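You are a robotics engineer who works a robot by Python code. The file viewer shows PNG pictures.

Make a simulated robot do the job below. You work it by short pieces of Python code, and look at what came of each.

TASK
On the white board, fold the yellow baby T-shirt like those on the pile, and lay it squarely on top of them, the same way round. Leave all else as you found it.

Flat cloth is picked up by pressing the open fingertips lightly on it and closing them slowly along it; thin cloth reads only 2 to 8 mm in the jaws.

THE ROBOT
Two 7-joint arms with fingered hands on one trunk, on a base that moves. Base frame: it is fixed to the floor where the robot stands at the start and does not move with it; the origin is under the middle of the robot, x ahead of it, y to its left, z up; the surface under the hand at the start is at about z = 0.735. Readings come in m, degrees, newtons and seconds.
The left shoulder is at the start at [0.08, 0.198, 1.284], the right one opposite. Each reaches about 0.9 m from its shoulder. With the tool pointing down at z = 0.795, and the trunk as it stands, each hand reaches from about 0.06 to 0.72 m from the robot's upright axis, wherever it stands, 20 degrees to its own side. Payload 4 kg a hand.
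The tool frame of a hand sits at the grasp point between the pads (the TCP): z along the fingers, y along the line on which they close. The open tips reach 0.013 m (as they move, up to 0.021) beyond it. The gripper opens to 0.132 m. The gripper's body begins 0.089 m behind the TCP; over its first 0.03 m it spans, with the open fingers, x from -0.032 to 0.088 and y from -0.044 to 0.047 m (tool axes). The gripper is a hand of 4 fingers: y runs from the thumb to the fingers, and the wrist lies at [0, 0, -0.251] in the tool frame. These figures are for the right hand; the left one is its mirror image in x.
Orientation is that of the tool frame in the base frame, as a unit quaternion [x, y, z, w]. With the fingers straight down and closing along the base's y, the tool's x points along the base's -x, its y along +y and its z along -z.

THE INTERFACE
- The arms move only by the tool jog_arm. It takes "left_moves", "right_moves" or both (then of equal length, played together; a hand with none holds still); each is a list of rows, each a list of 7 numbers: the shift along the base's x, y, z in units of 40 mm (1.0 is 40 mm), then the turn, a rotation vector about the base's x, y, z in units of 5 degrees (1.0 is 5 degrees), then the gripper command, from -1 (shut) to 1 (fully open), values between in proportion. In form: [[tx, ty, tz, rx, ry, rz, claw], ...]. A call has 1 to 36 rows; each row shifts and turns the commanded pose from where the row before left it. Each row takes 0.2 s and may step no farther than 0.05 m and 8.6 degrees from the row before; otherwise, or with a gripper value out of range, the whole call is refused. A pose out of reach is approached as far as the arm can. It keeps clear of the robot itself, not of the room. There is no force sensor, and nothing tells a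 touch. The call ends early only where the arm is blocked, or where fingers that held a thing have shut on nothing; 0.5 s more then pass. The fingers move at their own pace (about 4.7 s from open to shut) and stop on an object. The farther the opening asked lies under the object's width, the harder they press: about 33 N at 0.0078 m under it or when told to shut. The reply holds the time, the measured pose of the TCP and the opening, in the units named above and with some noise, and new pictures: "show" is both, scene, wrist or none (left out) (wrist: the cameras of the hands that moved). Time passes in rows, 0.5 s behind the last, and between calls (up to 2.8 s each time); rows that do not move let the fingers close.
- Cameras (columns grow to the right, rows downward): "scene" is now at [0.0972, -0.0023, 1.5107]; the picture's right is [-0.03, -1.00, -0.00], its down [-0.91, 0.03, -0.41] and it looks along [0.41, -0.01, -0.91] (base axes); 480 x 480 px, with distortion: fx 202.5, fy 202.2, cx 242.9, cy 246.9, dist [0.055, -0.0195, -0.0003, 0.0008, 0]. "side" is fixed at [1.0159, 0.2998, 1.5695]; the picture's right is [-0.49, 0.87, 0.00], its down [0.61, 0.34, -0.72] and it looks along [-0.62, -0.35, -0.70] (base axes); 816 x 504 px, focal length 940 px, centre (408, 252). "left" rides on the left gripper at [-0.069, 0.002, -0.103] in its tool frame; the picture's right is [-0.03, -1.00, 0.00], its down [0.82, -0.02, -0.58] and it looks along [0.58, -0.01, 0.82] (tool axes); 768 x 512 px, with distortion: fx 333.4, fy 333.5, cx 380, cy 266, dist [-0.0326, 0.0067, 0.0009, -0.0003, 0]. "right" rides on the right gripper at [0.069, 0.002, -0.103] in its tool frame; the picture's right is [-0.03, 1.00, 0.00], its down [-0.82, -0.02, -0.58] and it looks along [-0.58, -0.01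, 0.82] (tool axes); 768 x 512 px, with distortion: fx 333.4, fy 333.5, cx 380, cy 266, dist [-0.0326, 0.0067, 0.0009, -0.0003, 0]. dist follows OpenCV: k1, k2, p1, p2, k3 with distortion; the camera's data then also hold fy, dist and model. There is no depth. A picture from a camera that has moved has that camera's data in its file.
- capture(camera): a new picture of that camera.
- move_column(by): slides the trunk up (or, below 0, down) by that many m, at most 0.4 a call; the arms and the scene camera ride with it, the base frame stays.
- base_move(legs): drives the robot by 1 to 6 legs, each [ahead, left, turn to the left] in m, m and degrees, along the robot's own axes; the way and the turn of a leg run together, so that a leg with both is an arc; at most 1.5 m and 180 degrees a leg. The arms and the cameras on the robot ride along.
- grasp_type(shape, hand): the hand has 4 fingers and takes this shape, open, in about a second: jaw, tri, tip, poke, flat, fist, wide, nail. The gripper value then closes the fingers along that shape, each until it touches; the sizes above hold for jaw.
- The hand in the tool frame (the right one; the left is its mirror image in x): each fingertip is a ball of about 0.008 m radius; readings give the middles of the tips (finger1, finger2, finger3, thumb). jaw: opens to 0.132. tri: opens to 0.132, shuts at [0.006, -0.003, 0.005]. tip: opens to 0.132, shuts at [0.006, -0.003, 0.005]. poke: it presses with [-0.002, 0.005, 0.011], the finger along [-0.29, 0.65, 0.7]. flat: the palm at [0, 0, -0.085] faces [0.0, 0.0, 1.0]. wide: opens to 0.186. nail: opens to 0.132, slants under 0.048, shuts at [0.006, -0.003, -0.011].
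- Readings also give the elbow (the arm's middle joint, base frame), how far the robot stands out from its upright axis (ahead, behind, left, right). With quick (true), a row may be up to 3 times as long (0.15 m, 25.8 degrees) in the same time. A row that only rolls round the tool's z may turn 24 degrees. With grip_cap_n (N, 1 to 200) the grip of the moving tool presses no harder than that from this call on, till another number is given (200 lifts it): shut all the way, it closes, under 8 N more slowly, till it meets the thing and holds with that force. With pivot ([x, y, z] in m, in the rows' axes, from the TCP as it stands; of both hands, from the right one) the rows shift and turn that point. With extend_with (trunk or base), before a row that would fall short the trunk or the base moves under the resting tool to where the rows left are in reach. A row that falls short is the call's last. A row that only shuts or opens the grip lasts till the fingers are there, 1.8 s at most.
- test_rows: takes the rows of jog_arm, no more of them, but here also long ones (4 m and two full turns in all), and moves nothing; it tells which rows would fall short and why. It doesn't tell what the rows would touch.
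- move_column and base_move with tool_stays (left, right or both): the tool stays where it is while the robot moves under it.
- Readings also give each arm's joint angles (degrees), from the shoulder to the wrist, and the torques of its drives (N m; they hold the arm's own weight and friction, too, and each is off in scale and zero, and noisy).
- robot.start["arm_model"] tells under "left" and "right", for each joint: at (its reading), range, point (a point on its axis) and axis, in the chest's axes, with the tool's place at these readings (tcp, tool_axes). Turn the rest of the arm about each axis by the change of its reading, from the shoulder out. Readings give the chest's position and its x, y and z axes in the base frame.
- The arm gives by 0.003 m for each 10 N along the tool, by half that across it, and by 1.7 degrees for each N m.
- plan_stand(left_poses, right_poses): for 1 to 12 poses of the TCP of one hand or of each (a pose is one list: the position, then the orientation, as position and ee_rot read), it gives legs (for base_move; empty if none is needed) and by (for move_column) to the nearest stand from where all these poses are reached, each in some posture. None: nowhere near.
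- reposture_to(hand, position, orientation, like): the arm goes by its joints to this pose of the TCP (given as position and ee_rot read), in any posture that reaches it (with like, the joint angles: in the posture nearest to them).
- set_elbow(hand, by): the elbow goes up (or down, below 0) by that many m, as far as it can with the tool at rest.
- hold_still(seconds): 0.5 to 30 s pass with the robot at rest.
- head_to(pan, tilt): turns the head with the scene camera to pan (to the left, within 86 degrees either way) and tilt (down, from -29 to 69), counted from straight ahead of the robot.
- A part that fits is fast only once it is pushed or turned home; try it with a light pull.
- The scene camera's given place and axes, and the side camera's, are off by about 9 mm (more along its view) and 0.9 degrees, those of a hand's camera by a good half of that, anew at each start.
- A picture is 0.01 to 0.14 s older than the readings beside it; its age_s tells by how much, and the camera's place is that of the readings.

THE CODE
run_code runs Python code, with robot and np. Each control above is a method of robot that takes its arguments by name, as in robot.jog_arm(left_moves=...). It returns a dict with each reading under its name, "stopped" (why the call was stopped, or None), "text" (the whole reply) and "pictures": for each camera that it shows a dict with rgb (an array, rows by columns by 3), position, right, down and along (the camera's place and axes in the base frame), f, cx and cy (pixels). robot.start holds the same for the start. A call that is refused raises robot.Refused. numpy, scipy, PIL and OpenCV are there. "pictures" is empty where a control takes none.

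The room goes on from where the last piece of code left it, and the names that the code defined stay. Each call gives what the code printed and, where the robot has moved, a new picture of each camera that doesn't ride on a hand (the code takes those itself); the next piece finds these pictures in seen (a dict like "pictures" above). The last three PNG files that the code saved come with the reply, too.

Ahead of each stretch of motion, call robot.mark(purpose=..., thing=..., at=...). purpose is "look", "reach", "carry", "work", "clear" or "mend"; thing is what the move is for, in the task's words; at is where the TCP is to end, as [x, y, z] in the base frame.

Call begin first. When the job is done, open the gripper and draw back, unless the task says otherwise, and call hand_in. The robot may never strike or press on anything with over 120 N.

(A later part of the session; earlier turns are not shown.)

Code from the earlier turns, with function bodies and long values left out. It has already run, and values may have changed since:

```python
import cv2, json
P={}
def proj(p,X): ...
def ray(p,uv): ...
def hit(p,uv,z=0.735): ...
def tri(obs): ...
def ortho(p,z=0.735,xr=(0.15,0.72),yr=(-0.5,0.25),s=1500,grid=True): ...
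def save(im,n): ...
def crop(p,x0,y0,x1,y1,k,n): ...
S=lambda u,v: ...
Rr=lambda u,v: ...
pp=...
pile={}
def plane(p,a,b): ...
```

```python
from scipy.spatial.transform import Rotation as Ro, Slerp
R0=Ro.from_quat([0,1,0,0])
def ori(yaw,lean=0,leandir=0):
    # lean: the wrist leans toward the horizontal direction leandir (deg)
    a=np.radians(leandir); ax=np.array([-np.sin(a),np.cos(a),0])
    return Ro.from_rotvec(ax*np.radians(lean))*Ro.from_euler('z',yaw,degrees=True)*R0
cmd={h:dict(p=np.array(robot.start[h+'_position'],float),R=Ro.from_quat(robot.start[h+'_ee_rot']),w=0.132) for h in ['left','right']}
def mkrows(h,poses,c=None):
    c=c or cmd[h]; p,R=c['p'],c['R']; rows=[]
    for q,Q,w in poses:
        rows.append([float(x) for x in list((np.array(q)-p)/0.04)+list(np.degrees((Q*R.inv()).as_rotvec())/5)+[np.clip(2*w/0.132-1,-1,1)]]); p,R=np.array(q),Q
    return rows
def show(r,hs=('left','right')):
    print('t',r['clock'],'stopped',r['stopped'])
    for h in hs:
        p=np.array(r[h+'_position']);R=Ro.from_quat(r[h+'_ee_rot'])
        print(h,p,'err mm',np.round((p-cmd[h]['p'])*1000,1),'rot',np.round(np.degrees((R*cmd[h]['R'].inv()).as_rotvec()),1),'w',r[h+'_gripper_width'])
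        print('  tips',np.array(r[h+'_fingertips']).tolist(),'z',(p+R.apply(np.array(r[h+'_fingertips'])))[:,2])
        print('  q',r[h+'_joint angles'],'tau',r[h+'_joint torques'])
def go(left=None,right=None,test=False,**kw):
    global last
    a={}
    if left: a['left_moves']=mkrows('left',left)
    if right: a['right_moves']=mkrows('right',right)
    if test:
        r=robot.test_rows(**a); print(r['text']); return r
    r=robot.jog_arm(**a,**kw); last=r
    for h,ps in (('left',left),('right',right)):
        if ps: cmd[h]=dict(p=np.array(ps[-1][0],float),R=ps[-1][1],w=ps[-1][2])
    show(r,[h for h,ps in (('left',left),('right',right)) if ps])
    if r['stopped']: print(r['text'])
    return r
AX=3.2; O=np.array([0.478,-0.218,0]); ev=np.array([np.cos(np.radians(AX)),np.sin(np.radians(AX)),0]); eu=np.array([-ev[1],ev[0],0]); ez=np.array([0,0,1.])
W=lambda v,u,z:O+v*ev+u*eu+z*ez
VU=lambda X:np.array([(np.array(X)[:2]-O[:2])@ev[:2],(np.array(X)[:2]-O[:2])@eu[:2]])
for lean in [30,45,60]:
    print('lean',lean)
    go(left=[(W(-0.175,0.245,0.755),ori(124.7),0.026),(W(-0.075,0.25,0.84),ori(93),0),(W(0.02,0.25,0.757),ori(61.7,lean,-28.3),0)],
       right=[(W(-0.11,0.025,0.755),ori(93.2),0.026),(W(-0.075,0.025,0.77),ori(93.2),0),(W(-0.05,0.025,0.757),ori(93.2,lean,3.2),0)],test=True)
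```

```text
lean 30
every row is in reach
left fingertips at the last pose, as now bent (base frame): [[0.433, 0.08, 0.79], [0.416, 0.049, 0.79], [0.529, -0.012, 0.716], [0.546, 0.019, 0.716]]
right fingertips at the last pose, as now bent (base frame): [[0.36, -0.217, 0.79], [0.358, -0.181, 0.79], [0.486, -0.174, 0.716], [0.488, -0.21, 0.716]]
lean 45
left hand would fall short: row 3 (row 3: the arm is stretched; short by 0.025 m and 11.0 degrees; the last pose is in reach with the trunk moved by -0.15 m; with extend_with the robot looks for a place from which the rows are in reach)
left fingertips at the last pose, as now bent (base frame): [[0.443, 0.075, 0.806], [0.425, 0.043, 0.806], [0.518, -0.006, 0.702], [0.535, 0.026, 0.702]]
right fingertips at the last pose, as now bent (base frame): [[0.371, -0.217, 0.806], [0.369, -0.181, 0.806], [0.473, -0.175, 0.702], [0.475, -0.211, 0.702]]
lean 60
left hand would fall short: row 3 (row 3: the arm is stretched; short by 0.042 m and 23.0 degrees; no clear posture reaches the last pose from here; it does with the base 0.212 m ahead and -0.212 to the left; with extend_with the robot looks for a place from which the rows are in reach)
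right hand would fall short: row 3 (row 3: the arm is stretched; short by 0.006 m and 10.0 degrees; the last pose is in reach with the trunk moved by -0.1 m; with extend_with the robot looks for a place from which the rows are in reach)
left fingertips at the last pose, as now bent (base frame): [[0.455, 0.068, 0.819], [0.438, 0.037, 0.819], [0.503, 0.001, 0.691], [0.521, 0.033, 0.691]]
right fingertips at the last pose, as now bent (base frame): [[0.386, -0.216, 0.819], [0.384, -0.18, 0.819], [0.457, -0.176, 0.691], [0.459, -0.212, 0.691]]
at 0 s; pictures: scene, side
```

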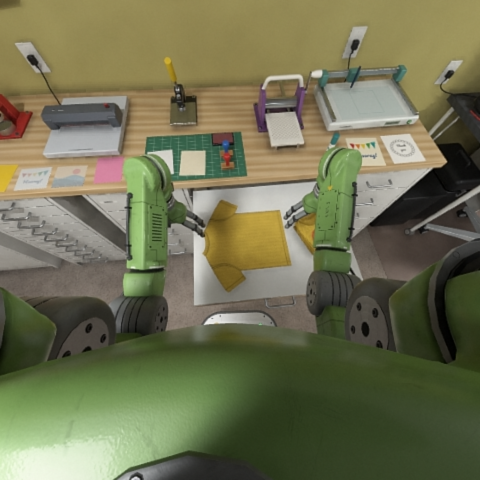

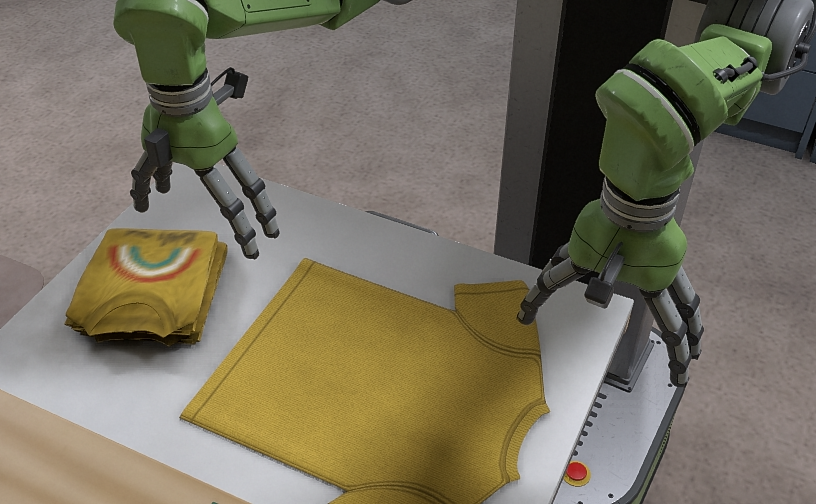

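```python
from scipy.optimize import least_squares
AM=robot.start['arm_model']
def fk(h,q,chest=(0.002,0,1.284),yaw=0):
    m=AM[h]; R=np.eye(3); t=np.zeros(3); pts=[]
    for i in range(7):
        a=np.array(m['axis'][i]); a=a/np.linalg.norm(a); p=np.array(m['point'][i])
        pts.append(R@p+t)
        Ri=Ro.from_rotvec(a*np.radians(q[i]-m['at'][i])).as_matrix()
        t=t+R@(p-Ri@p); R=R@Ri
    B=Ro.from_euler('z',yaw,degrees=True).as_matrix()
    return B@(R@np.array(m['tcp'])+t)+chest, B@R@np.array(m['tool_axes']).T, np.array(pts)@B.T+chest
def ik(h,p,Q,q0=None,chest=(0.002,0,1.284),yaw=0):
    m=AM[h]; q0=np.array(m['at'] if q0 is None else q0,float); lo,hi=np.array(m['range']).T; lo=lo+1;hi=hi-1
    q0=np.clip(q0,lo+.01,hi-.01)
    def f(q):
        a,R,_=fk(h,q,chest,yaw); return np.r_[(a-p)*1000,np.degrees((Ro.from_matrix(R)*Q.inv()).as_rotvec())*3,(q-q0)*0.005]
    s=least_squares(f,q0,bounds=(lo,hi)); e=f(s.x)
    return s.x,np.linalg.norm(e[:3]),np.linalg.norm(e[3:6])/3
keys=[('left','nearpick',W(-0.175,0.245,0.755),ori(124.7)),('left','nearrel45',W(0.02,0.25,0.757),ori(61.7,45,-28.3)),('left','nearrel35',W(0.02,0.25,0.757),ori(61.7,35,-28.3)),
('left','farpick',W(0.175,0.245,0.755),ori(61.7)),('left','farrel',W(-0.02,0.25,0.76),ori(124.7,50,214.7)),
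('right','nearpick',W(-0.11,0.025,0.755),ori(93.2)),('right','nearrel45',W(-0.05,0.025,0.757),ori(93.2,45,3.2)),('right','nearrel55',W(-0.05,0.025,0.757),ori(93.2,55,3.2)),('right','farpick',W(0.11,0.025,0.755),ori(93.2)),('right','farrel',W(0.05,0.025,0.757),ori(93.2,55,183.2))]
for dz in [0,-0.05,-0.1,-0.15]:
    print('dz',dz)
    for h,n,p,Q in keys:
        q0=np.array(AM[h]['at']); q0[6]+=90 if h=='left' else -90
        q,e,er=ik(h,p,Q,q0,(0.002,0,1.284+dz)); print(' ',h,n,np.round(q),round(e,1),round(er,1),'elbow',np.round(fk(h,q,(0.002,0,1.284+dz))[2][3],2))
```

```text
dz 0
  left nearpick [-41. -40.  55.  83. 139. 120.  34.] 0.0 0.0 elbow [0.06 0.22 1.  ]
  left nearrel45 [-24.  61. -12.  19. 130. 130. -51.] 19.1 9.3 elbow [0.35 0.08 1.12]
  left nearrel35 [-24.  61. -12.  19. 134. 125. -48.] 5.1 2.5 elbow [0.35 0.08 1.12]
  left farpick [-16.  56.  -2.  20. 154.  89. -38.] 0.0 0.0 elbow [0.37 0.12 1.12]
  left farrel [-53. -20.  44.  60.  98. 103.  61.] 0.0 0.0 elbow [0.11 0.16 0.99]
  right nearpick [  0. -45.  68.  70. 142. 114. -41.] 0.0 0.0 elbow [ 0.06 -0.2   1.03]
  right nearrel45 [ -1.  34.  21.  13. 117. 150. -64.] 0.0 0.0 elbow [ 0.33 -0.19  1.08]
  right nearrel55 [ -1.  56. -12.  19. 117. 150. -63.] 8.6 4.0 elbow [ 0.36 -0.19  1.09]
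  right farpick [ -1.  15.  40.  32. 147. 106. -35.] 0.0 0.0 elbow [ 0.28 -0.19  1.06]
  right farrel [ -4. -11. -12. 110. 163.  38.  -4.] 3.4 3.6 elbow [ 0.02 -0.2   0.95]
dz -0.05
  left nearpick [-41. -40.  57.  90. 130. 135.  25.] 0.0 0.0 elbow [0.06 0.22 0.95]
  left nearrel45 [-24.  64. -12.  19. 120. 143. -61.] 11.9 5.6 elbow [0.36 0.07 1.09]
  left nearrel35 [-24.  51.   7.  19. 119. 145. -63.] 0.0 0.0 elbow [0.35 0.08 1.07]
  left farpick [-16.  43.  18.  25. 147. 104. -45.] 0.0 0.0 elbow [0.35 0.12 1.06]
  left farrel [-53. -24.  49.  67.  95. 110.  52.] 0.0 0.0 elbow [0.1  0.17 0.94]
  right nearpick [  0. -48.  74.  75. 136. 125. -48.] 0.0 0.0 elbow [ 0.06 -0.2   0.99]
  right nearrel45 [ -1.  26.  44.   3. 105. 163. -75.] 0.0 0.0 elbow [ 0.32 -0.19  1.06]
  right nearrel55 [ -1.  56.  -2.   9. 105. 163. -75.] 0.0 0.0 elbow [ 0.38 -0.19  1.07]
  right farpick [ -1.  12.  48.  34. 141. 116. -41.] 0.0 0.0 elbow [ 0.28 -0.19  1.02]
  right farrel [ -3. -11. -12. 120. 163.  50. -10.] 2.9 3.1 elbow [ 0.01 -0.2   0.9 ]
dz -0.1
  left nearpick [-41. -38.  58.  96. 113. 156.   8.] 0.0 0.0 elbow [0.07 0.21 0.91]
  left nearrel45 [-24.  68. -12.  19. 105. 161. -77.] 5.3 2.4 elbow [0.37 0.07 1.06]
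  left nearrel35 [-24.  42.  30.  10. 107. 160. -75.] 0.0 0.0 elbow [0.34 0.08 1.04]
  left farpick [-16.  39.  27.  28. 142. 116. -51.] 0.0 0.0 elbow [0.34 0.12 1.02]
  left farrel [-53. -26.  55.  72.  91. 117.  42.] 0.0 0.0 elbow [0.1  0.17 0.9 ]
  right nearpick [  0. -51.  81.  77. 129. 136. -55.] 0.0 0.0 elbow [ 0.06 -0.2   0.95]
  right nearrel45 [ -1.   9.  69.   3. 105. 163. -76.] 17.3 9.1 elbow [ 0.28 -0.19  1.02]
  right nearrel55 [ -1.  79. -25.   3. 114. 152. -66.] 4.6 1.9 elbow [ 0.4  -0.19  1.09]
  right farpick [ -1.  11.  55.  35. 136. 126. -46.] 0.0 0.0 elbow [ 0.28 -0.19  0.98]
  right farrel [ -1. -10. -12. 129. 163.  61. -17.] 1.9 2.0 elbow [ 0.02 -0.2   0.85]
dz -0.15
  left nearpick [-41. -48.  79.  88. 107. 163.   2.] 0.0 0.0 elbow [0.07 0.2  0.9 ]
  left nearrel45 [-24.  77. -12.   8. 103. 163. -78.] 0.3 0.2 elbow [0.38 0.06 1.06]
  left nearrel35 [-24.  39.  43.   3. 104. 163. -79.] 13.6 2.6 elbow [0.33 0.09 1.02]
  left farpick [-16.  38.  33.  29. 136. 126. -56.] 0.0 0.0 elbow [0.34 0.12 0.98]
  left farrel [-53. -28.  60.  75.  86. 124.  32.] 0.0 0.0 elbow [0.11 0.16 0.86]
  right nearpick [  0. -56.  92.  75. 121. 146. -62.] 0.0 0.0 elbow [ 0.07 -0.2   0.93]
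  right nearrel45 [ -1.  -4.  90.   3. 105. 163. -76.] 23.4 16.8 elbow [ 0.24 -0.19  0.99]
  right nearrel55 [ -1.  -0.  85.   3. 104. 163. -76.] 36.6 24.7 elbow [ 0.25 -0.19  0.99]
  right farpick [ -1.  11.  61.  34. 129. 136. -53.] 0.0 0.0 elbow [ 0.28 -0.19  0.95]
  right farrel [  1.  -9. -11. 136. 163.  73. -24.] 0.3 0.4 elbow [ 0.03 -0.2   0.8 ]
at 0 s; pictures: none, as the robot has not moved
```

```python
def ease(t): return 0.5-0.5*np.cos(np.pi*t)
def line(h,p,Q,w,n,lift=0,c=None,wnow=True,e=ease):
    c=c or cmd[h]; sl=Slerp([0,1],Ro.concatenate([c['R'],Q])); out=[]
    for i in range(1,n+1):
        s=float(np.clip(e(i/n),0,1))
        out.append((c['p']+(np.array(p)-c['p'])*s+ez*lift*np.sin(np.pi*s),sl(s),w if wnow else c['w']+(w-c['w'])*i/n))
    return out
def st(ps): return dict(p=np.array(ps[-1][0]),R=ps[-1][1],w=ps[-1][2])
def cap(c):
    P[c]=robot.capture(camera=c)['pictures'][c]; return P[c]
P0=dict(P)
pl=W(-0.1794,0.244,0.785); pr=W(-0.111,0.027,0.785)
L=line('left',pl,ori(124.7),0.026,24); Rt=line('right',pr,ori(93.2),0.026,24)
robot.mark(purpose='reach',thing='yellow baby T-shirt: near sleeve and hem corner',at=list(map(float,pl)))
r=go(left=L,right=Rt)
cap('left');cap('right'); save(P['left']['rgb'],'l.png'); save(P['right']['rgb'],'r.png')
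print(r['chest position'])
```

```text
t 5.2 stopped None
left [0.2846 0.0153 0.7851] err mm [-0.7 -0.3  0.1] rot [-0.  -0.  -0.1] w 0.0269
  tips [[-0.018, 0.0214, 0.0052], [0.0186, 0.0212, 0.0055], [0.0178, -0.0201, 0.0051], [-0.0185, -0.0214, 0.0048]] z [0.7799 0.7796 0.78   0.7803]
  q [-41.8, -26.9, 31.7, 104.9, 125.0, 141.4, 21.4] tau [0.23, 2.99, 7.28, 5.29, 0.11, -0.04, 0.04]
right [ 0.3649 -0.1974  0.7853] err mm [-0.8 -0.2  0.3] rot [0.2 0.  0. ] w 0.0258
  tips [[0.0172, 0.0206, 0.005], [-0.0175, 0.0201, 0.0043], [-0.0182, -0.021, 0.0053], [0.0181, -0.0213, 0.0053]] z [0.7802 0.781  0.7801 0.78  ]
  q [0.0, -53.0, 81.4, 65.8, 141.6, 115.5, -41.6] tau [-0.54, 3.1, 12.45, 7.25, -0.1, 0.13, 0.11]
[0.0009, -0.0003, 1.2822]
at 5 s; pictures: scene, side, l.png, r.png
```

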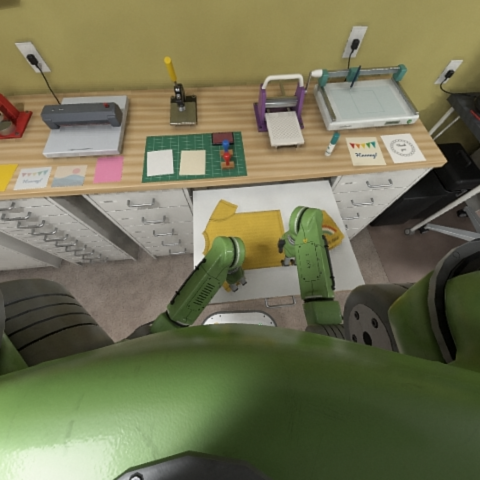

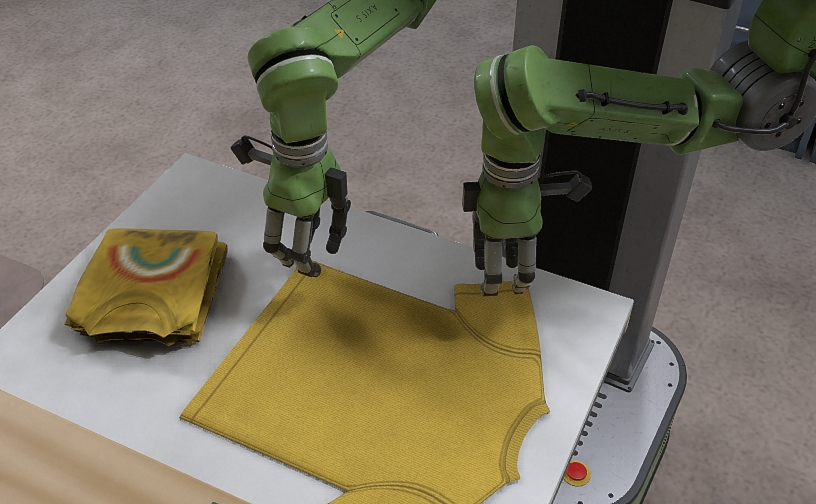

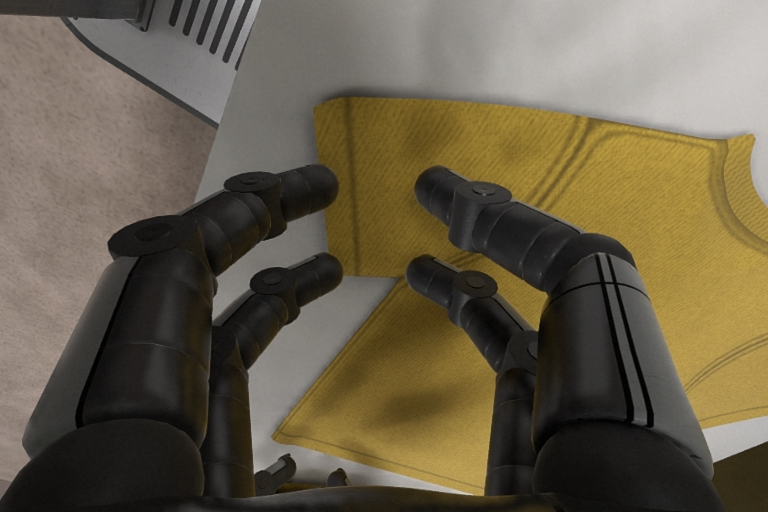

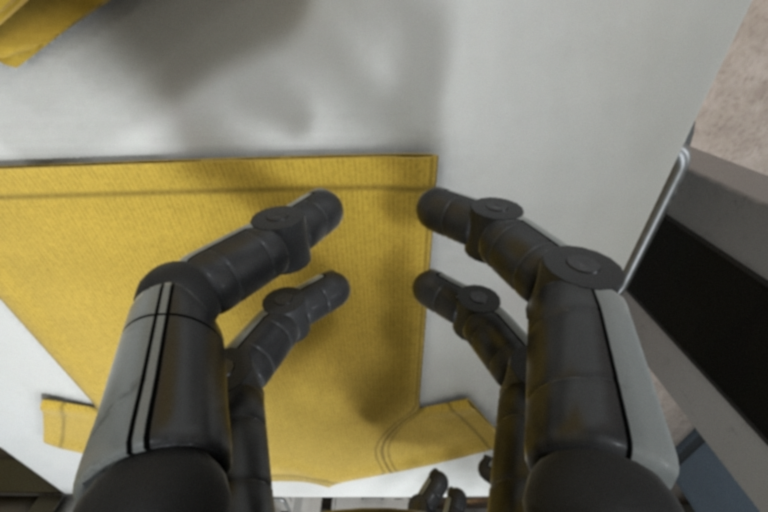

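```python
P['side']=seen['side'];P['scene']=seen['scene']
def toolpt(h,uv,x,r=None):
    r=r or last; p=np.array(r[h+'_position']);R=Ro.from_quat(r[h+'_ee_rot'])
    o=R.inv().apply(P[h]['position']-p); d=R.inv().apply(ray(P[h],uv)); return o+d*(x-o[0])/d[0]
for uv,x in [((437,207),.018),((495,208),.027),((583,265),.028),((322,208),.018),((277,216),.027),((431,287),-.018),((333,288),-.018),((478,296),-.009),((680,470),0.018),((622,300),0.018)]: print(uv,toolpt('right',uv,x))
for h in ['left','right']:
    p=np.array(last[h+'_position']);R=Ro.from_quat(last[h+'_ee_rot']); print(h,proj(P[h],p+R.apply(np.array(last[h+'_fingertips']))))
print('hem near',tri([(P['right'],(437.5,155)),(P['left'],(271,438)),(P['side'],(306,259))]), hit(P['right'],(437.5,155),0.738),VU(hit(P['right'],(437.5,155),0.738)))
print('collar near',tri([(P['left'],(753,133.5)),(P0['left'],(431,149))]))
print('sleeveA',tri([(P['left'],(314,108)),(P0['left'],(509,300))]))
save(ortho(P['left'],z=0.738,xr=(0.2,0.45),yr=(-0.15,0.18),s=3000),'a.png'); save(ortho(P['right'],z=0.738,xr=(0.3,0.55),yr=(-0.3,0.03),s=3000),'b.png')
crop(P['right'],300,130,480,230,6,'c.png')
```

```text
(437, 207) [0.018  0.02   0.0025]
(495, 208) [ 0.027   0.0328 -0.018 ]
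(583, 265) [ 0.028   0.0426 -0.0478]
(322, 208) [ 0.018  -0.0203  0.004 ]
(277, 216) [ 0.027  -0.0284 -0.0196]
(431, 287) [-0.018   0.0202  0.003 ]
(333, 288) [-0.018  -0.0202  0.0038]
(478, 296) [-0.009   0.0341 -0.0138]
(680, 470) [ 0.018   0.042  -0.0832]
(622, 300) [ 0.018   0.0548 -0.0477]
left [[319.1537 207.3207]
 [326.5893 286.8186]
 [424.8263 287.9369]
 [438.9773 209.3847]]
right [[437.4719 205.9433]
 [430.5305 284.0829]
 [331.6159 286.108 ]
 [319.5179 206.2788]]
hem near (array([ 0.341 , -0.2233,  0.7363]), [array([-2.4, -6. ]), array([ 2.3, -0.3]), array([ 2.3, -1.8])]) [ 0.3399 -0.2211  0.738 ] [-0.1381  0.0046]
collar near (array([0.409 , 0.1423, 0.7296]), [array([-7. ,  9.3]), array([-4.8,  2. ])])
sleeveA (array([0.2371, 0.0284, 0.7218]), [array([-1.3,  6.6]), array([-2.6,  0.2])])
at 5 s; pictures: a.png, b.png, c.png
```

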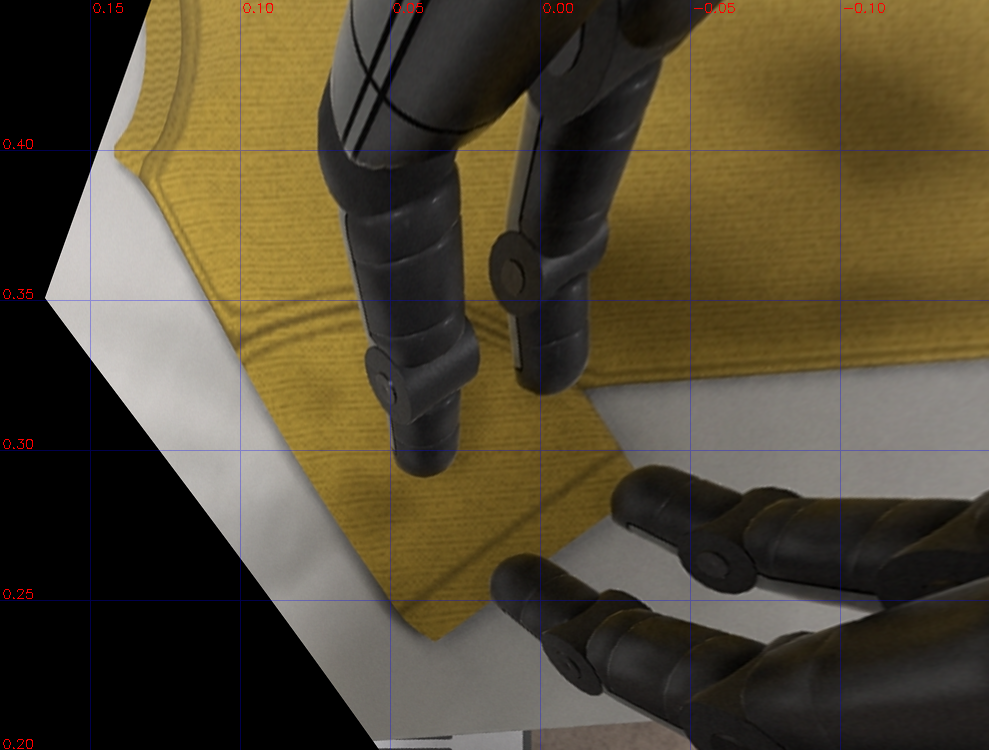

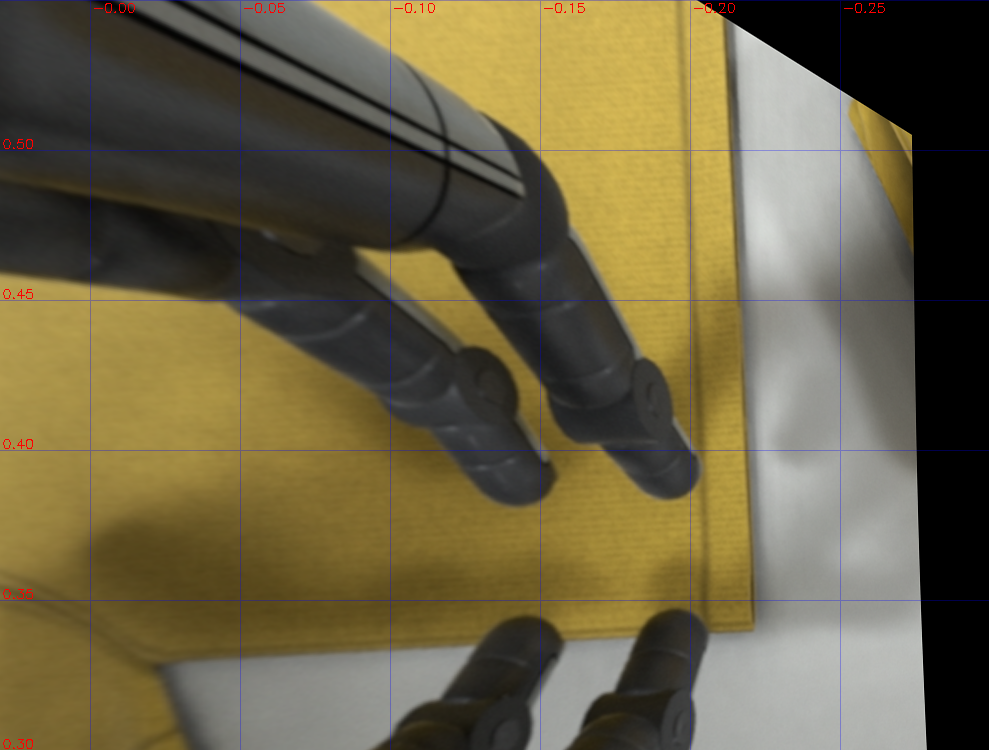

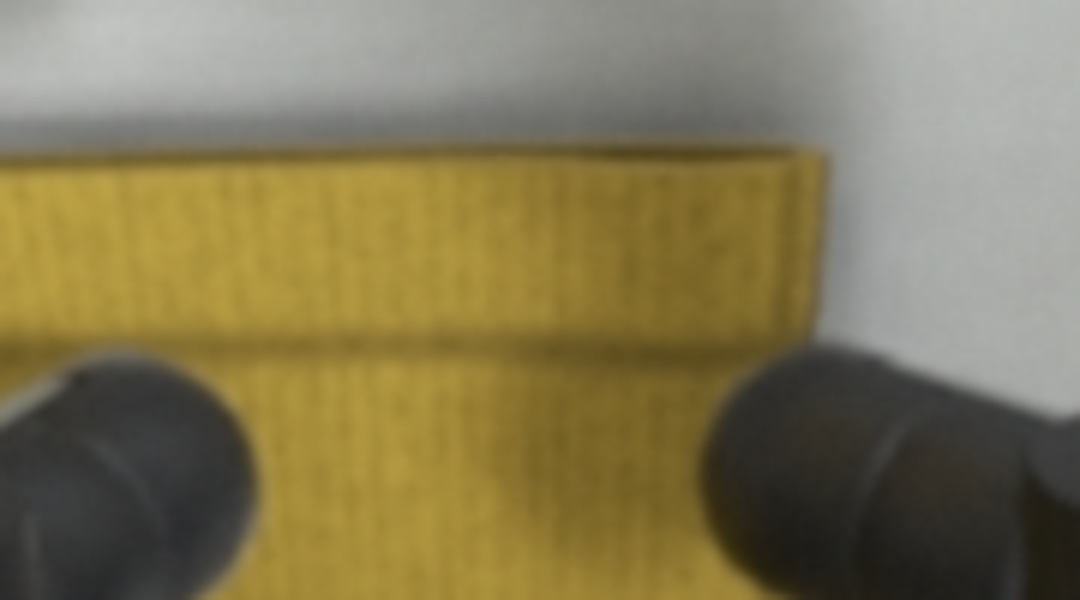

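```python
P1=dict(P); last1=last
def tiles(items,n,k=6,h=28,gam=0.6):
    out=[]
    for p,(u,v) in items:
        u=int(round(u));v=int(round(v))
        M=np.array([[k,0,(h-u)*k],[0,k,(h-v)*k]],float)
        im=cv2.warpAffine(p['rgb'],M,(2*h*k,2*h*k),flags=cv2.INTER_CUBIC)
        im=(255*(im/255.)**gam).astype(np.uint8)
        for d in range(-h+h%5,h,5):
            cv2.line(im,((h+d)*k,0),((h+d)*k,8),(255,0,0),1); cv2.line(im,(0,(h+d)*k),(8,(h+d)*k),(255,0,0),1)
        cv2.drawMarker(im,(h*k,h*k),(255,0,0),0,14,1); cv2.putText(im,'%d,%d'%(u,v),(12,26),0,0.55,(0,0,255),2)
        out.append(im)
    while len(out)%4: out.append(np.zeros_like(out[0]))
    save(np.vstack([np.hstack(out[i:i+4]) for i in range(0,len(out),4)]),n)
tipsobs=[(P1['left'],(319,185)),(P1['left'],(325,271)),(P1['left'],(425,273)),(P1['left'],(435,186)),
(P1['right'],(437,207)),(P1['right'],(431,287)),(P1['right'],(333,288)),(P1['right'],(322,208)),
(P0['left'],(163,185)),(P0['left'],(195,272)),(P0['left'],(552,277)),(P0['left'],(586,193)),
(P0['right'],(583,210)),(P0['right'],(554,290)),(P0['right'],(211,293)),(P0['right'],(179,216))]
tiles(tipsobs,'a.png',k=5)
feat={'hemN':[(P1['right'],(437.5,155)),(P1['left'],(271,438)),(P1['side'],(306,259)),(P1['scene'],(291,265))],
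'hemF':[(P0['right'],(439,297)),(P1['side'],(180,418)),(P1['scene'],(279.5,210))],
'colN':[(P1['left'],(753,133.5)),(P0['left'],(431,149)),(P1['side'],(549.5,411))],
'colF':[(P0['left'],(436,11)),(P1['side'],(519,480))],
'cuffB':[(P1['right'],(467,399)),(P1['side'],(454,285))],
'uarmN':[(P1['left'],(398,278)),(P1['right'],(420,405)),(P1['side'],(455,310))],
'bcorn':[(P0['left'],(393,322)),(P1['side'],(633,299)),(P1['scene'],(194,305))]}
tiles([o for v in feat.values() for o in v],'b.png',k=8,h=15,gam=1)
```

```text
at 5 s; pictures: a.png, b.png
```

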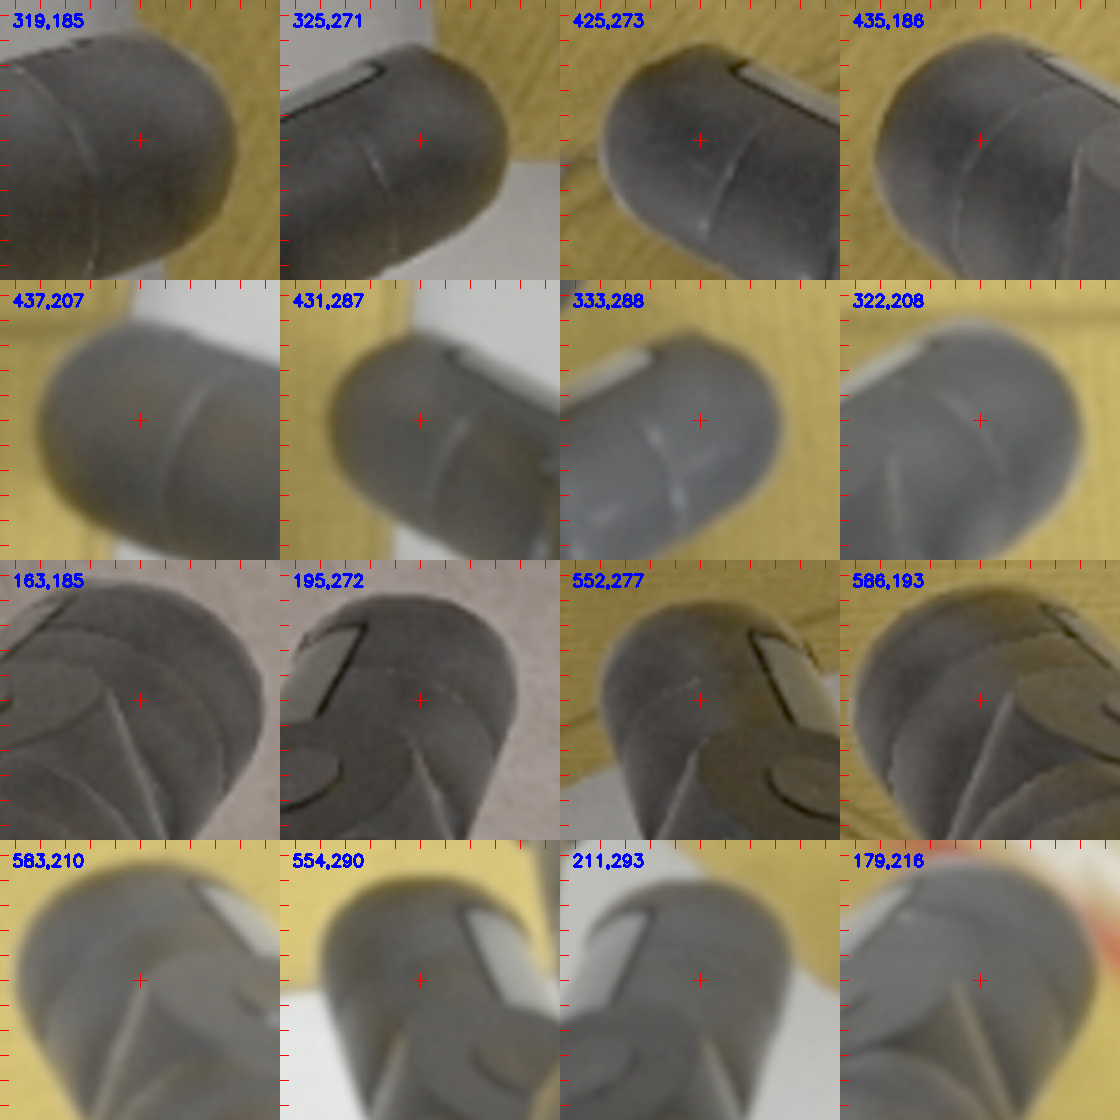

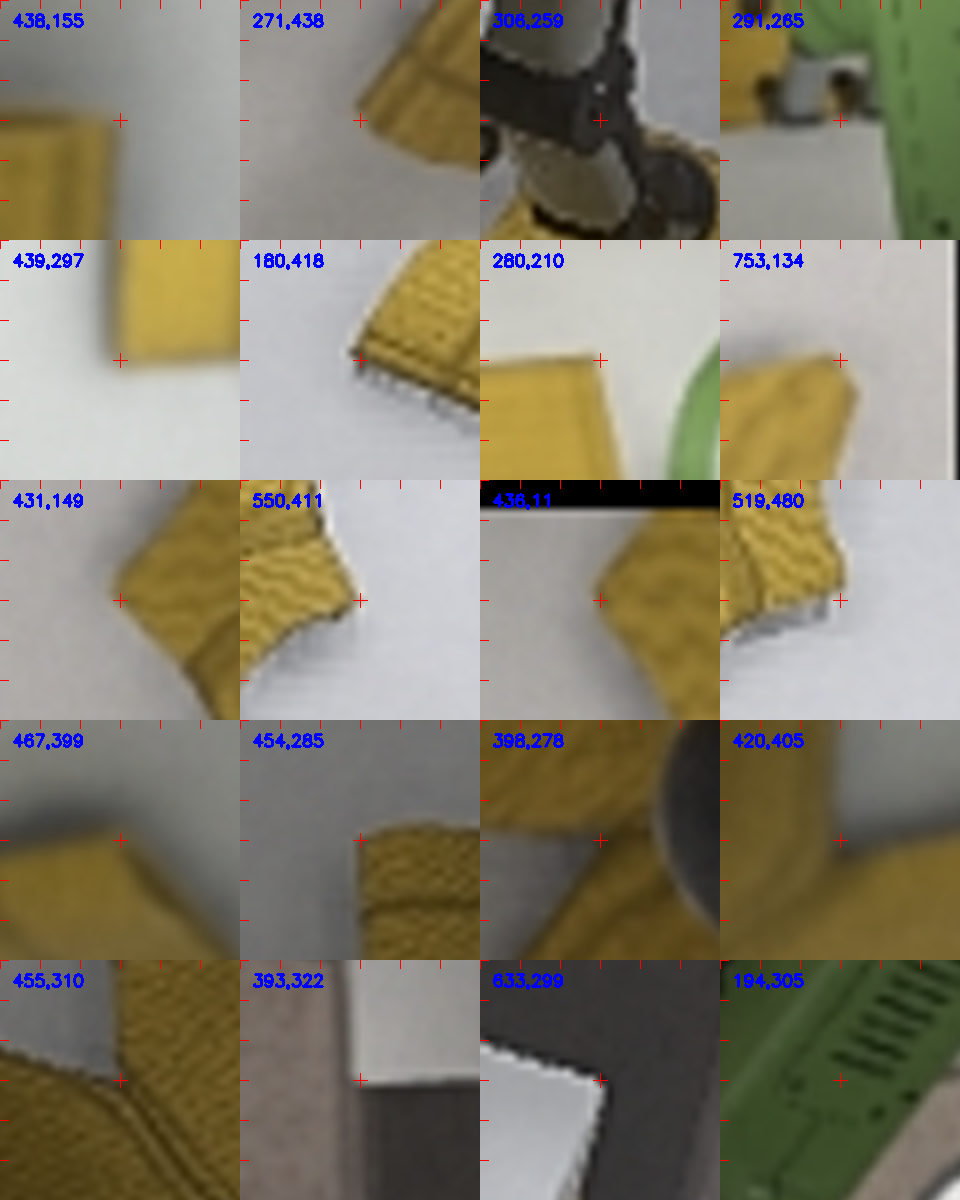

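```python
def tipsW(r,h):
    p=np.array(r[h+'_position']);R=Ro.from_quat(r[h+'_ee_rot']); return p+R.apply(np.array(r[h+'_fingertips']))
def corr(p,d):
    B=np.array([p['right'],p['down'],p['along']]).T
    U,_,Vt=np.linalg.svd(B); B=U@Vt
    B2=B@Ro.from_rotvec(d[3:]).as_matrix(); q=dict(p); q['position']=p['position']+B@d[:3]; q['right'],q['down'],q['along']=B2.T; return q
s0=robot.start
fixed=[]
for X,uv in zip(tipsW(last1,'left'),[(316.5,186.5),(323.5,271),(425,273),(436.5,187.5)]): fixed.append(('left',P1['left'],X,uv,2))
for X,uv in zip(tipsW(last1,'right'),[(439,209),(431.5,288),(330,289),(320,209.5)]): fixed.append(('right',P1['right'],X,uv,2))
for X,uv in zip(tipsW(s0,'left'),[(161.5,184),(193,270.5),(553.5,276.5),(587,193.5)]): fixed.append(('left',P0['left'],X,uv,2))
for X,uv in zip(tipsW(s0,'right'),[(584,209.5),(555.5,288.5),(208,292.5),(176.5,216)]): fixed.append(('right',P0['right'],X,uv,2))
print(proj(P0['side'],tipsW(s0,'right')),proj(P0['side'],tipsW(s0,'left')),proj(P0['scene'],tipsW(s0,'right')),proj(P0['scene'],tipsW(s0,'left')))
for X,uv in zip(tipsW(s0,'right'),[(271.5,230),(250,250.5),(141,204),(163,186)]): fixed.append(('side',P0['side'],X,uv,1.5))
tl=tipsW(s0,'left')
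for X,uv in [(tl[0],(679,378)),(tl[1],(694,352)),(tl[3],(525.5,315.5))]: fixed.append(('side',P0['side'],X,uv,1.5))
tr=tipsW(s0,'right')
for X,uv in [(tr[0],(287,225.7)),(tr[1],(285.3,216.8)),(tl[2],(202,234.5)),(tl[3],(202.5,225))]: fixed.append(('scene',P0['scene'],X,uv,1))
feat={'hemN':[('right',P1,(437.3,154.8)),('left',P1,(270.5,437)),('side',P0,(306,258.5)),('scene',P0,(291,265))],
'hemF':[('right',P0,(439,297.5)),('side',P0,(179.5,417.5)),('scene',P0,(279.3,209.7))],
'colN':[('left',P1,(753.5,134.5)),('left',P0,(430.3,148)),('side',P0,(549.5,411)),('scene',P0,(202.5,253.3))],
'colF':[('left',P0,(435.3,10)),('side',P0,(519.5,480)),('scene',P1,(203,232.5))],
'cuffB':[('right',P1,(466,397)),('side',P0,(453.7,284.5)),('scene',P0,(245.5,278.3))],
'uarmN':[('left',P1,(398,277.5)),('right',P1,(419,407)),('side',P0,(455,310)),('scene',P0,(241.3,269.8))],
'bcorn':[('left',P0,(392.7,322.5)),('side',P0,(633.5,299.5)),('scene',P0,(193.6,305))],
'colL':[('side',P0,pp['colL'][0]),('right',P0,pp['colL'][1])],'colR':[('side',P0,pp['colR'][0]),('right',P0,pp['colR'][1])],
'tealL':[('side',P0,pp['tealL'][0]),('right',P0,pp['tealL'][1])]}
cams=['left','right','side','scene']; names=list(feat)
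def res(x):
    D={c:x[6*i:6*i+6] for i,c in enumerate(cams)}; out=[]
    for c,p,X,uv,s in fixed: out+=list((proj(corr(p,D[c]),X)-uv)/s)
    for j,n in enumerate(names):
        X=x[24+3*j:27+3*j]
        for c,PP,uv in feat[n]: out+=list((proj(corr(PP[c],D[c]),X)-uv)/(0.7 if c in('scene','side') else 1.2))
    for c in cams:
        k=0.6 if c in('left','right') else 1
        out+=list(D[c][:3]/(0.007*k))+list(D[c][3:]/(np.radians(0.7)*k))
    return np.array(out)
x0=np.r_[np.zeros(24),np.concatenate([tri([(PP[c],uv) for c,PP,uv in feat[n]])[0] for n in names])]
s=least_squares(res,x0,loss='soft_l1',x_scale=0.001); CD={c:s.x[6*i:6*i+6] for i,c in enumerate(cams)}
print(np.round(res(s.x),1))
for c in cams: print(c,CD[c][:3]*1000,np.degrees(CD[c][3:]))
F={n:s.x[24+3*j:27+3*j] for j,n in enumerate(names)}
for n in names: print(n,F[n],VU(F[n]))
```

```text
[[273.2352 228.1488]
 [253.1042 247.7283]
 [144.2533 203.3978]
 [165.5137 184.2858]] [[680.9606 371.7764]
 [693.7356 345.3415]
 [543.4986 288.7541]
 [528.5356 312.9409]] [[292.861  229.4683]
 [291.6413 220.4565]
 [333.0222 219.2995]
 [335.3173 228.0741]] [[163.3757 229.805 ]
 [161.7948 239.3809]
 [207.2388 238.1527]
 [207.4886 228.404 ]]
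[-2.4  0.2 -1.4  0.8 -1.3  0.1  0.   0.5 -0.2  1.1 -0.5 -0.2  1.3 -0.4
  1.   0.2  1.8  1.   0.3 -0.3  1.2 -1.7  1.1 -1.6 -0.1 -0.5  0.5  0.1
 -0.1 -0.9 -0.4 -0.6 -0.7  0.   0.1 -0.5 -0.   0.3 -0.4 -0.6  0.1 -0.5
 -1.3 -1.   0.6  1.1  0.1  0.2  0.7  0.3  0.3 -0.   0.  -0.2 -0.6  0.2
 -0.8 -0.9 -0.3 -0.7  0.   0.   0.2 -0.2 -0.   0.   0.4 -0.3 -0.2  0.2
  0.4  0.1  0.7  0.1 -0.6 -0.8  0.2 -0.1 -0.1  0.  -2.   0.7  0.3  0.3
 -0.   0.5  0.7 -0.1  0.1  0.   0.4  0.2 -0.4  0.2 -0.7  0.6 -0.1  0.4
  0.   0.2  0.5 -0.1  0.2  0.1 -0.2  0.1 -0.1 -0.1  0.1 -0.1  0.8  0.3
 -0.6  0.4  0.2  1.5  1.2  0.2  0.6  0.7 -0.2 -0.5 -0.3 -0.9  0.4 -1.8
  0.1 -0.9  0.6 -0.3  0.2 -0.4  1.4  0.9 -1.1 -0.8  0.9  0.1]
left [1.0019 6.4035 4.9422] [0.0779 0.2684 0.2918]
right [-0.7311 -2.1338 -1.3821] [-0.3652  0.1588 -0.7587]
side [ 0.3796 -6.1936  4.0254] [-0.1953  0.1164 -0.2561]
scene [ 9.8076  6.0051 -7.7471] [-0.5666  0.6535  0.0791]
hemN [ 0.3413 -0.2228  0.7375] [-0.1368  0.0029]
hemF [ 0.609  -0.2063  0.7356] [0.1314 0.0044]
colN [0.4063 0.1371 0.738 ] [-0.0518  0.3586]
colF [0.4984 0.1434 0.7349] [0.0406 0.3597]
cuffB [ 0.2922 -0.0392  0.7394] [-0.1755  0.1889]
uarmN [ 0.3264 -0.02    0.7369] [-0.1403  0.2061]
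bcorn [0.2    0.1587 0.7321] [-0.2566  0.3917]
colL [ 0.5471 -0.2727  0.7661] [ 0.0659 -0.0584]
colR [ 0.5846 -0.3492  0.7629] [ 0.0991 -0.137 ]
tealL [ 0.431  -0.3458  0.7721] [-0.054 -0.125]
at 5 s; pictures: none, as the robot has not moved
```

```python
def cap(c):
    P[c]=corr(robot.capture(camera=c)['pictures'][c],CD[c]); return P[c]
C0={c:corr(P0[c],CD[c]) for c in cams}; C1={c:corr(P1[c],CD[c]) for c in cams}
AX=3.6; O=np.array([0.4752,-0.2145,0]); ev=np.array([np.cos(np.radians(AX)),np.sin(np.radians(AX)),0]); eu=np.array([-ev[1],ev[0],0])
def orthoS(p,z=0.738,vr=(-0.25,0.25),ur=(-0.06,0.40),s=2000,step=0.02,marks=[]):
    vs=vr[1]-np.arange(int((vr[1]-vr[0])*s))/s; us=ur[1]-np.arange(int((ur[1]-ur[0])*s))/s
    V,U=np.meshgrid(vs,us,indexing='ij'); Wd=O+V[...,None]*ev+U[...,None]*eu+z*ez
    uv=proj(p,Wd).astype(np.float32); im=cv2.remap(p['rgb'],uv[...,0],uv[...,1],cv2.INTER_CUBIC)
    d=Wd-p['position']; zz=d@p['along']; im[(zz<0.02)|(np.hypot(d@p['right'],d@p['down'])>2*zz)]=0
    ov=im.copy()
    for v in np.arange(np.ceil(vr[0]/step)*step,vr[1],step):
        r=int(round((vr[1]-v)*s)); cv2.line(ov,(0,r),(im.shape[1],r),(0,0,255),1)
    for u in np.arange(np.ceil(ur[0]/step)*step,ur[1],step):
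        c=int(round((ur[1]-u)*s)); cv2.line(ov,(c,0),(c,im.shape[0]),(0,0,255),1)
    im=cv2.addWeighted(im,0.8,ov,0.2,0)
    for v in np.arange(np.ceil(vr[0]/step)*step,vr[1],step): cv2.putText(im,'%d'%round(v*1000),(2,int((vr[1]-v)*s)+4),0,0.4,(255,0,0),1)
    for u in np.arange(np.ceil(ur[0]/step)*step,ur[1],step): cv2.putText(im,'%d'%round(u*1000),(int((ur[1]-u)*s)-12,12),0,0.4,(255,0,0),1)
    for X in marks:
        v,u=VU(X); cv2.circle(im,(int((ur[1]-u)*s),int((vr[1]-v)*s)),4,(255,0,255),-1)
    return im
mk=list(tipsW(last,'left'))+list(tipsW(last,'right'))
save(orthoS(C0['side'],marks=mk),'a.png'); save(orthoS(C1['left'],marks=mk),'b.png'); save(orthoS(C1['scene'],marks=mk),'c.png')
for z in [0.82,0.83,0.84,0.85]:
    print(z,'side',VU(hit(C0['side'],(0,391),z)),VU(hit(C0['side'],(248,503),z)),'right top',VU(hit(C0['right'],(384,452),z)),'scene',VU(hit(C0['scene'],(250,178),z)))
for n in F: print(n,VU(F[n]))
```

```text
0.82 side [ 0.2291 -0.1299] [0.2271 0.1578] right top [ 0.272  -0.0665] scene [0.2524 0.1258]
0.83 side [ 0.2335 -0.1218] [0.2316 0.1621] right top [ 0.2508 -0.065 ] scene [0.2434 0.1273]
0.84 side [ 0.238  -0.1138] [0.2361 0.1663] right top [ 0.2297 -0.0635] scene [0.2344 0.1287]
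0.85 side [ 0.2425 -0.1057] [0.2406 0.1705] right top [ 0.2085 -0.062 ] scene [0.2254 0.1302]
hemN [-0.1342  0.0001]
hemF [ 0.134  -0.0002]
colN [-0.0467  0.3552]
colF [0.0457 0.3557]
cuffB [-0.1716  0.1864]
uarmN [-0.1363  0.2034]
bcorn [-0.2513  0.3898]
colL [ 0.0681 -0.0626]
colR [ 0.1007 -0.1413]
tealL [-0.0523 -0.1283]
at 5 s; pictures: a.png, b.png, c.png
```

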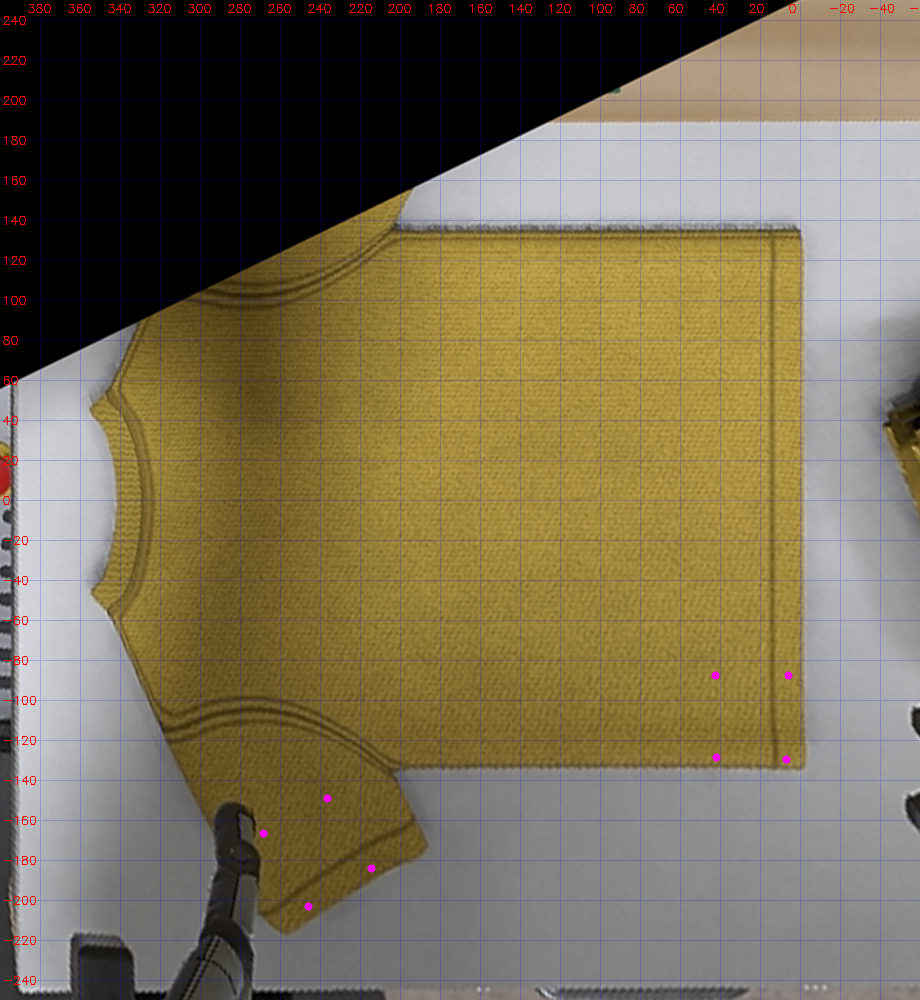

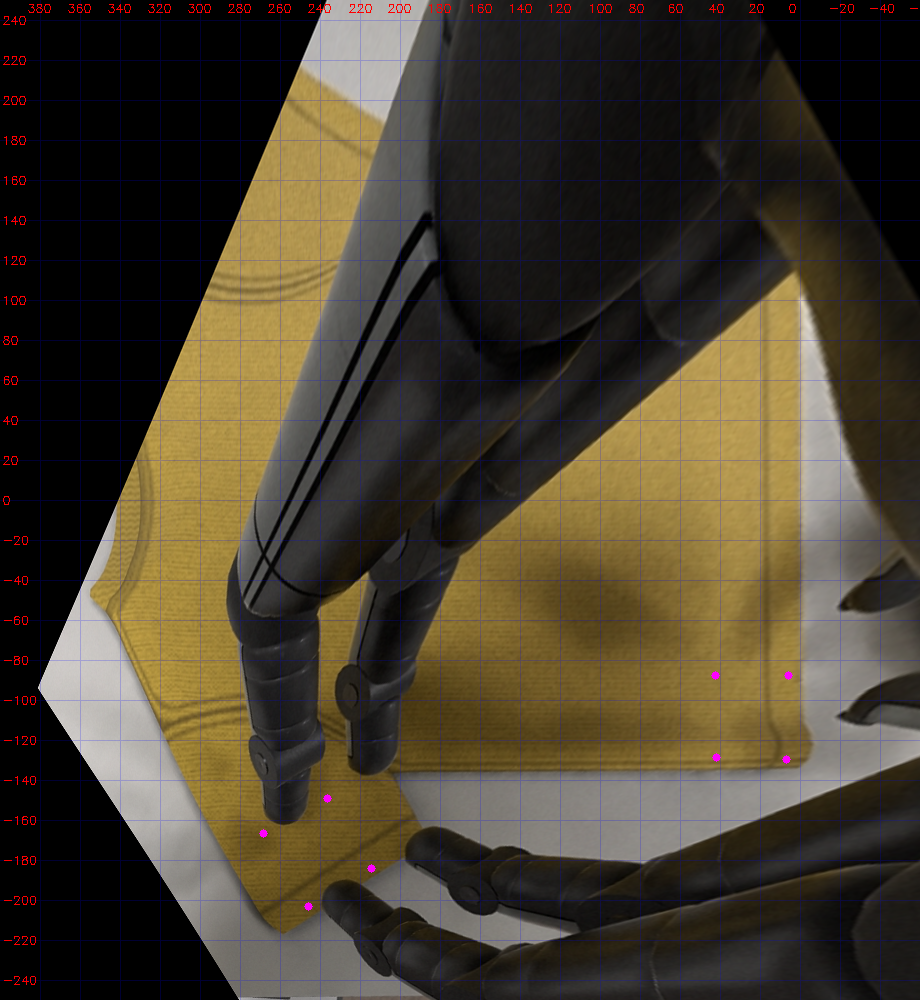

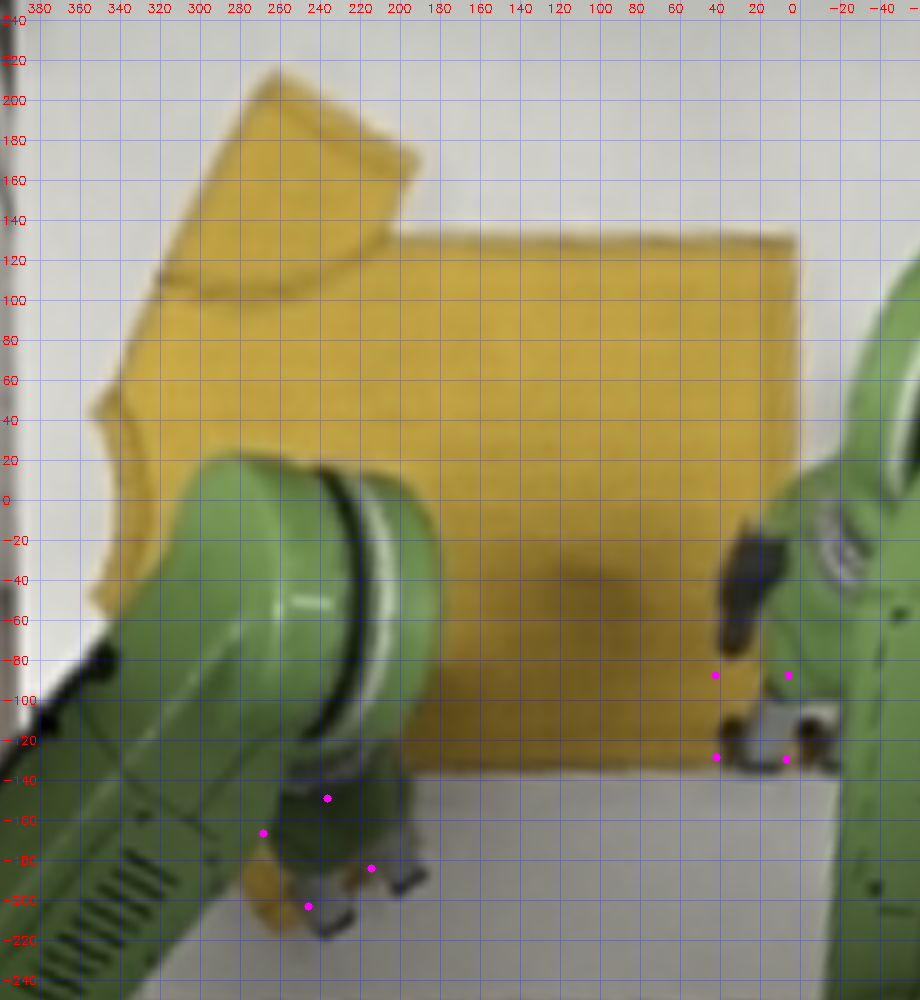

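```python
print(VU(cmd['left']['p']),VU(cmd['right']['p']))
pl=W(-0.1765,0.2405,0.749); pr=W(-0.110,0.027,0.749)
robot.mark(purpose='reach',thing='yellow baby T-shirt: near sleeve and hem corner',at=list(map(float,pl)))
r=go(left=line('left',pl,ori(124.7),0.026,6),right=line('right',pr,ori(93.6),0.026,6))
def hands(): save(np.vstack([cap('left')['rgb'],cap('right')['rgb']]),'h.png')
hands()
```

```text
[-0.1751  0.2416] [-0.1082  0.0241]
t 6.6 stopped None
left [0.2835 0.0145 0.7511] err mm [-0.4  0.1  2.1] rot [-0.  -0.  -0.1] w 0.0269
  tips [[-0.0186, 0.0206, 0.0044], [0.0177, 0.0197, 0.0043], [0.0178, -0.0201, 0.0051], [-0.0185, -0.0214, 0.0048]] z [0.7467 0.7468 0.746  0.7463]
  q [-42.0, -24.4, 24.9, 103.8, 132.0, 131.5, 28.6] tau [-0.74, 2.42, 5.94, 4.35, 0.16, -0.08, 0.14]
right [ 0.3634 -0.1942  0.7503] err mm [-0.3  0.3  1.3] rot [0.1 0.1 0.1] w 0.0262
  tips [[0.0172, 0.0206, 0.005], [-0.0175, 0.0201, 0.0043], [-0.0182, -0.021, 0.0053], [0.0181, -0.0213, 0.0053]] z [0.7453 0.7461 0.745  0.7449]
  q [-0.6, -49.5, 75.5, 63.9, 144.8, 109.6, -38.4] tau [-0.51, 2.72, 11.03, 6.13, 0.05, 0.0, 0.11]
at 7 s; pictures: scene, side, h.png
```

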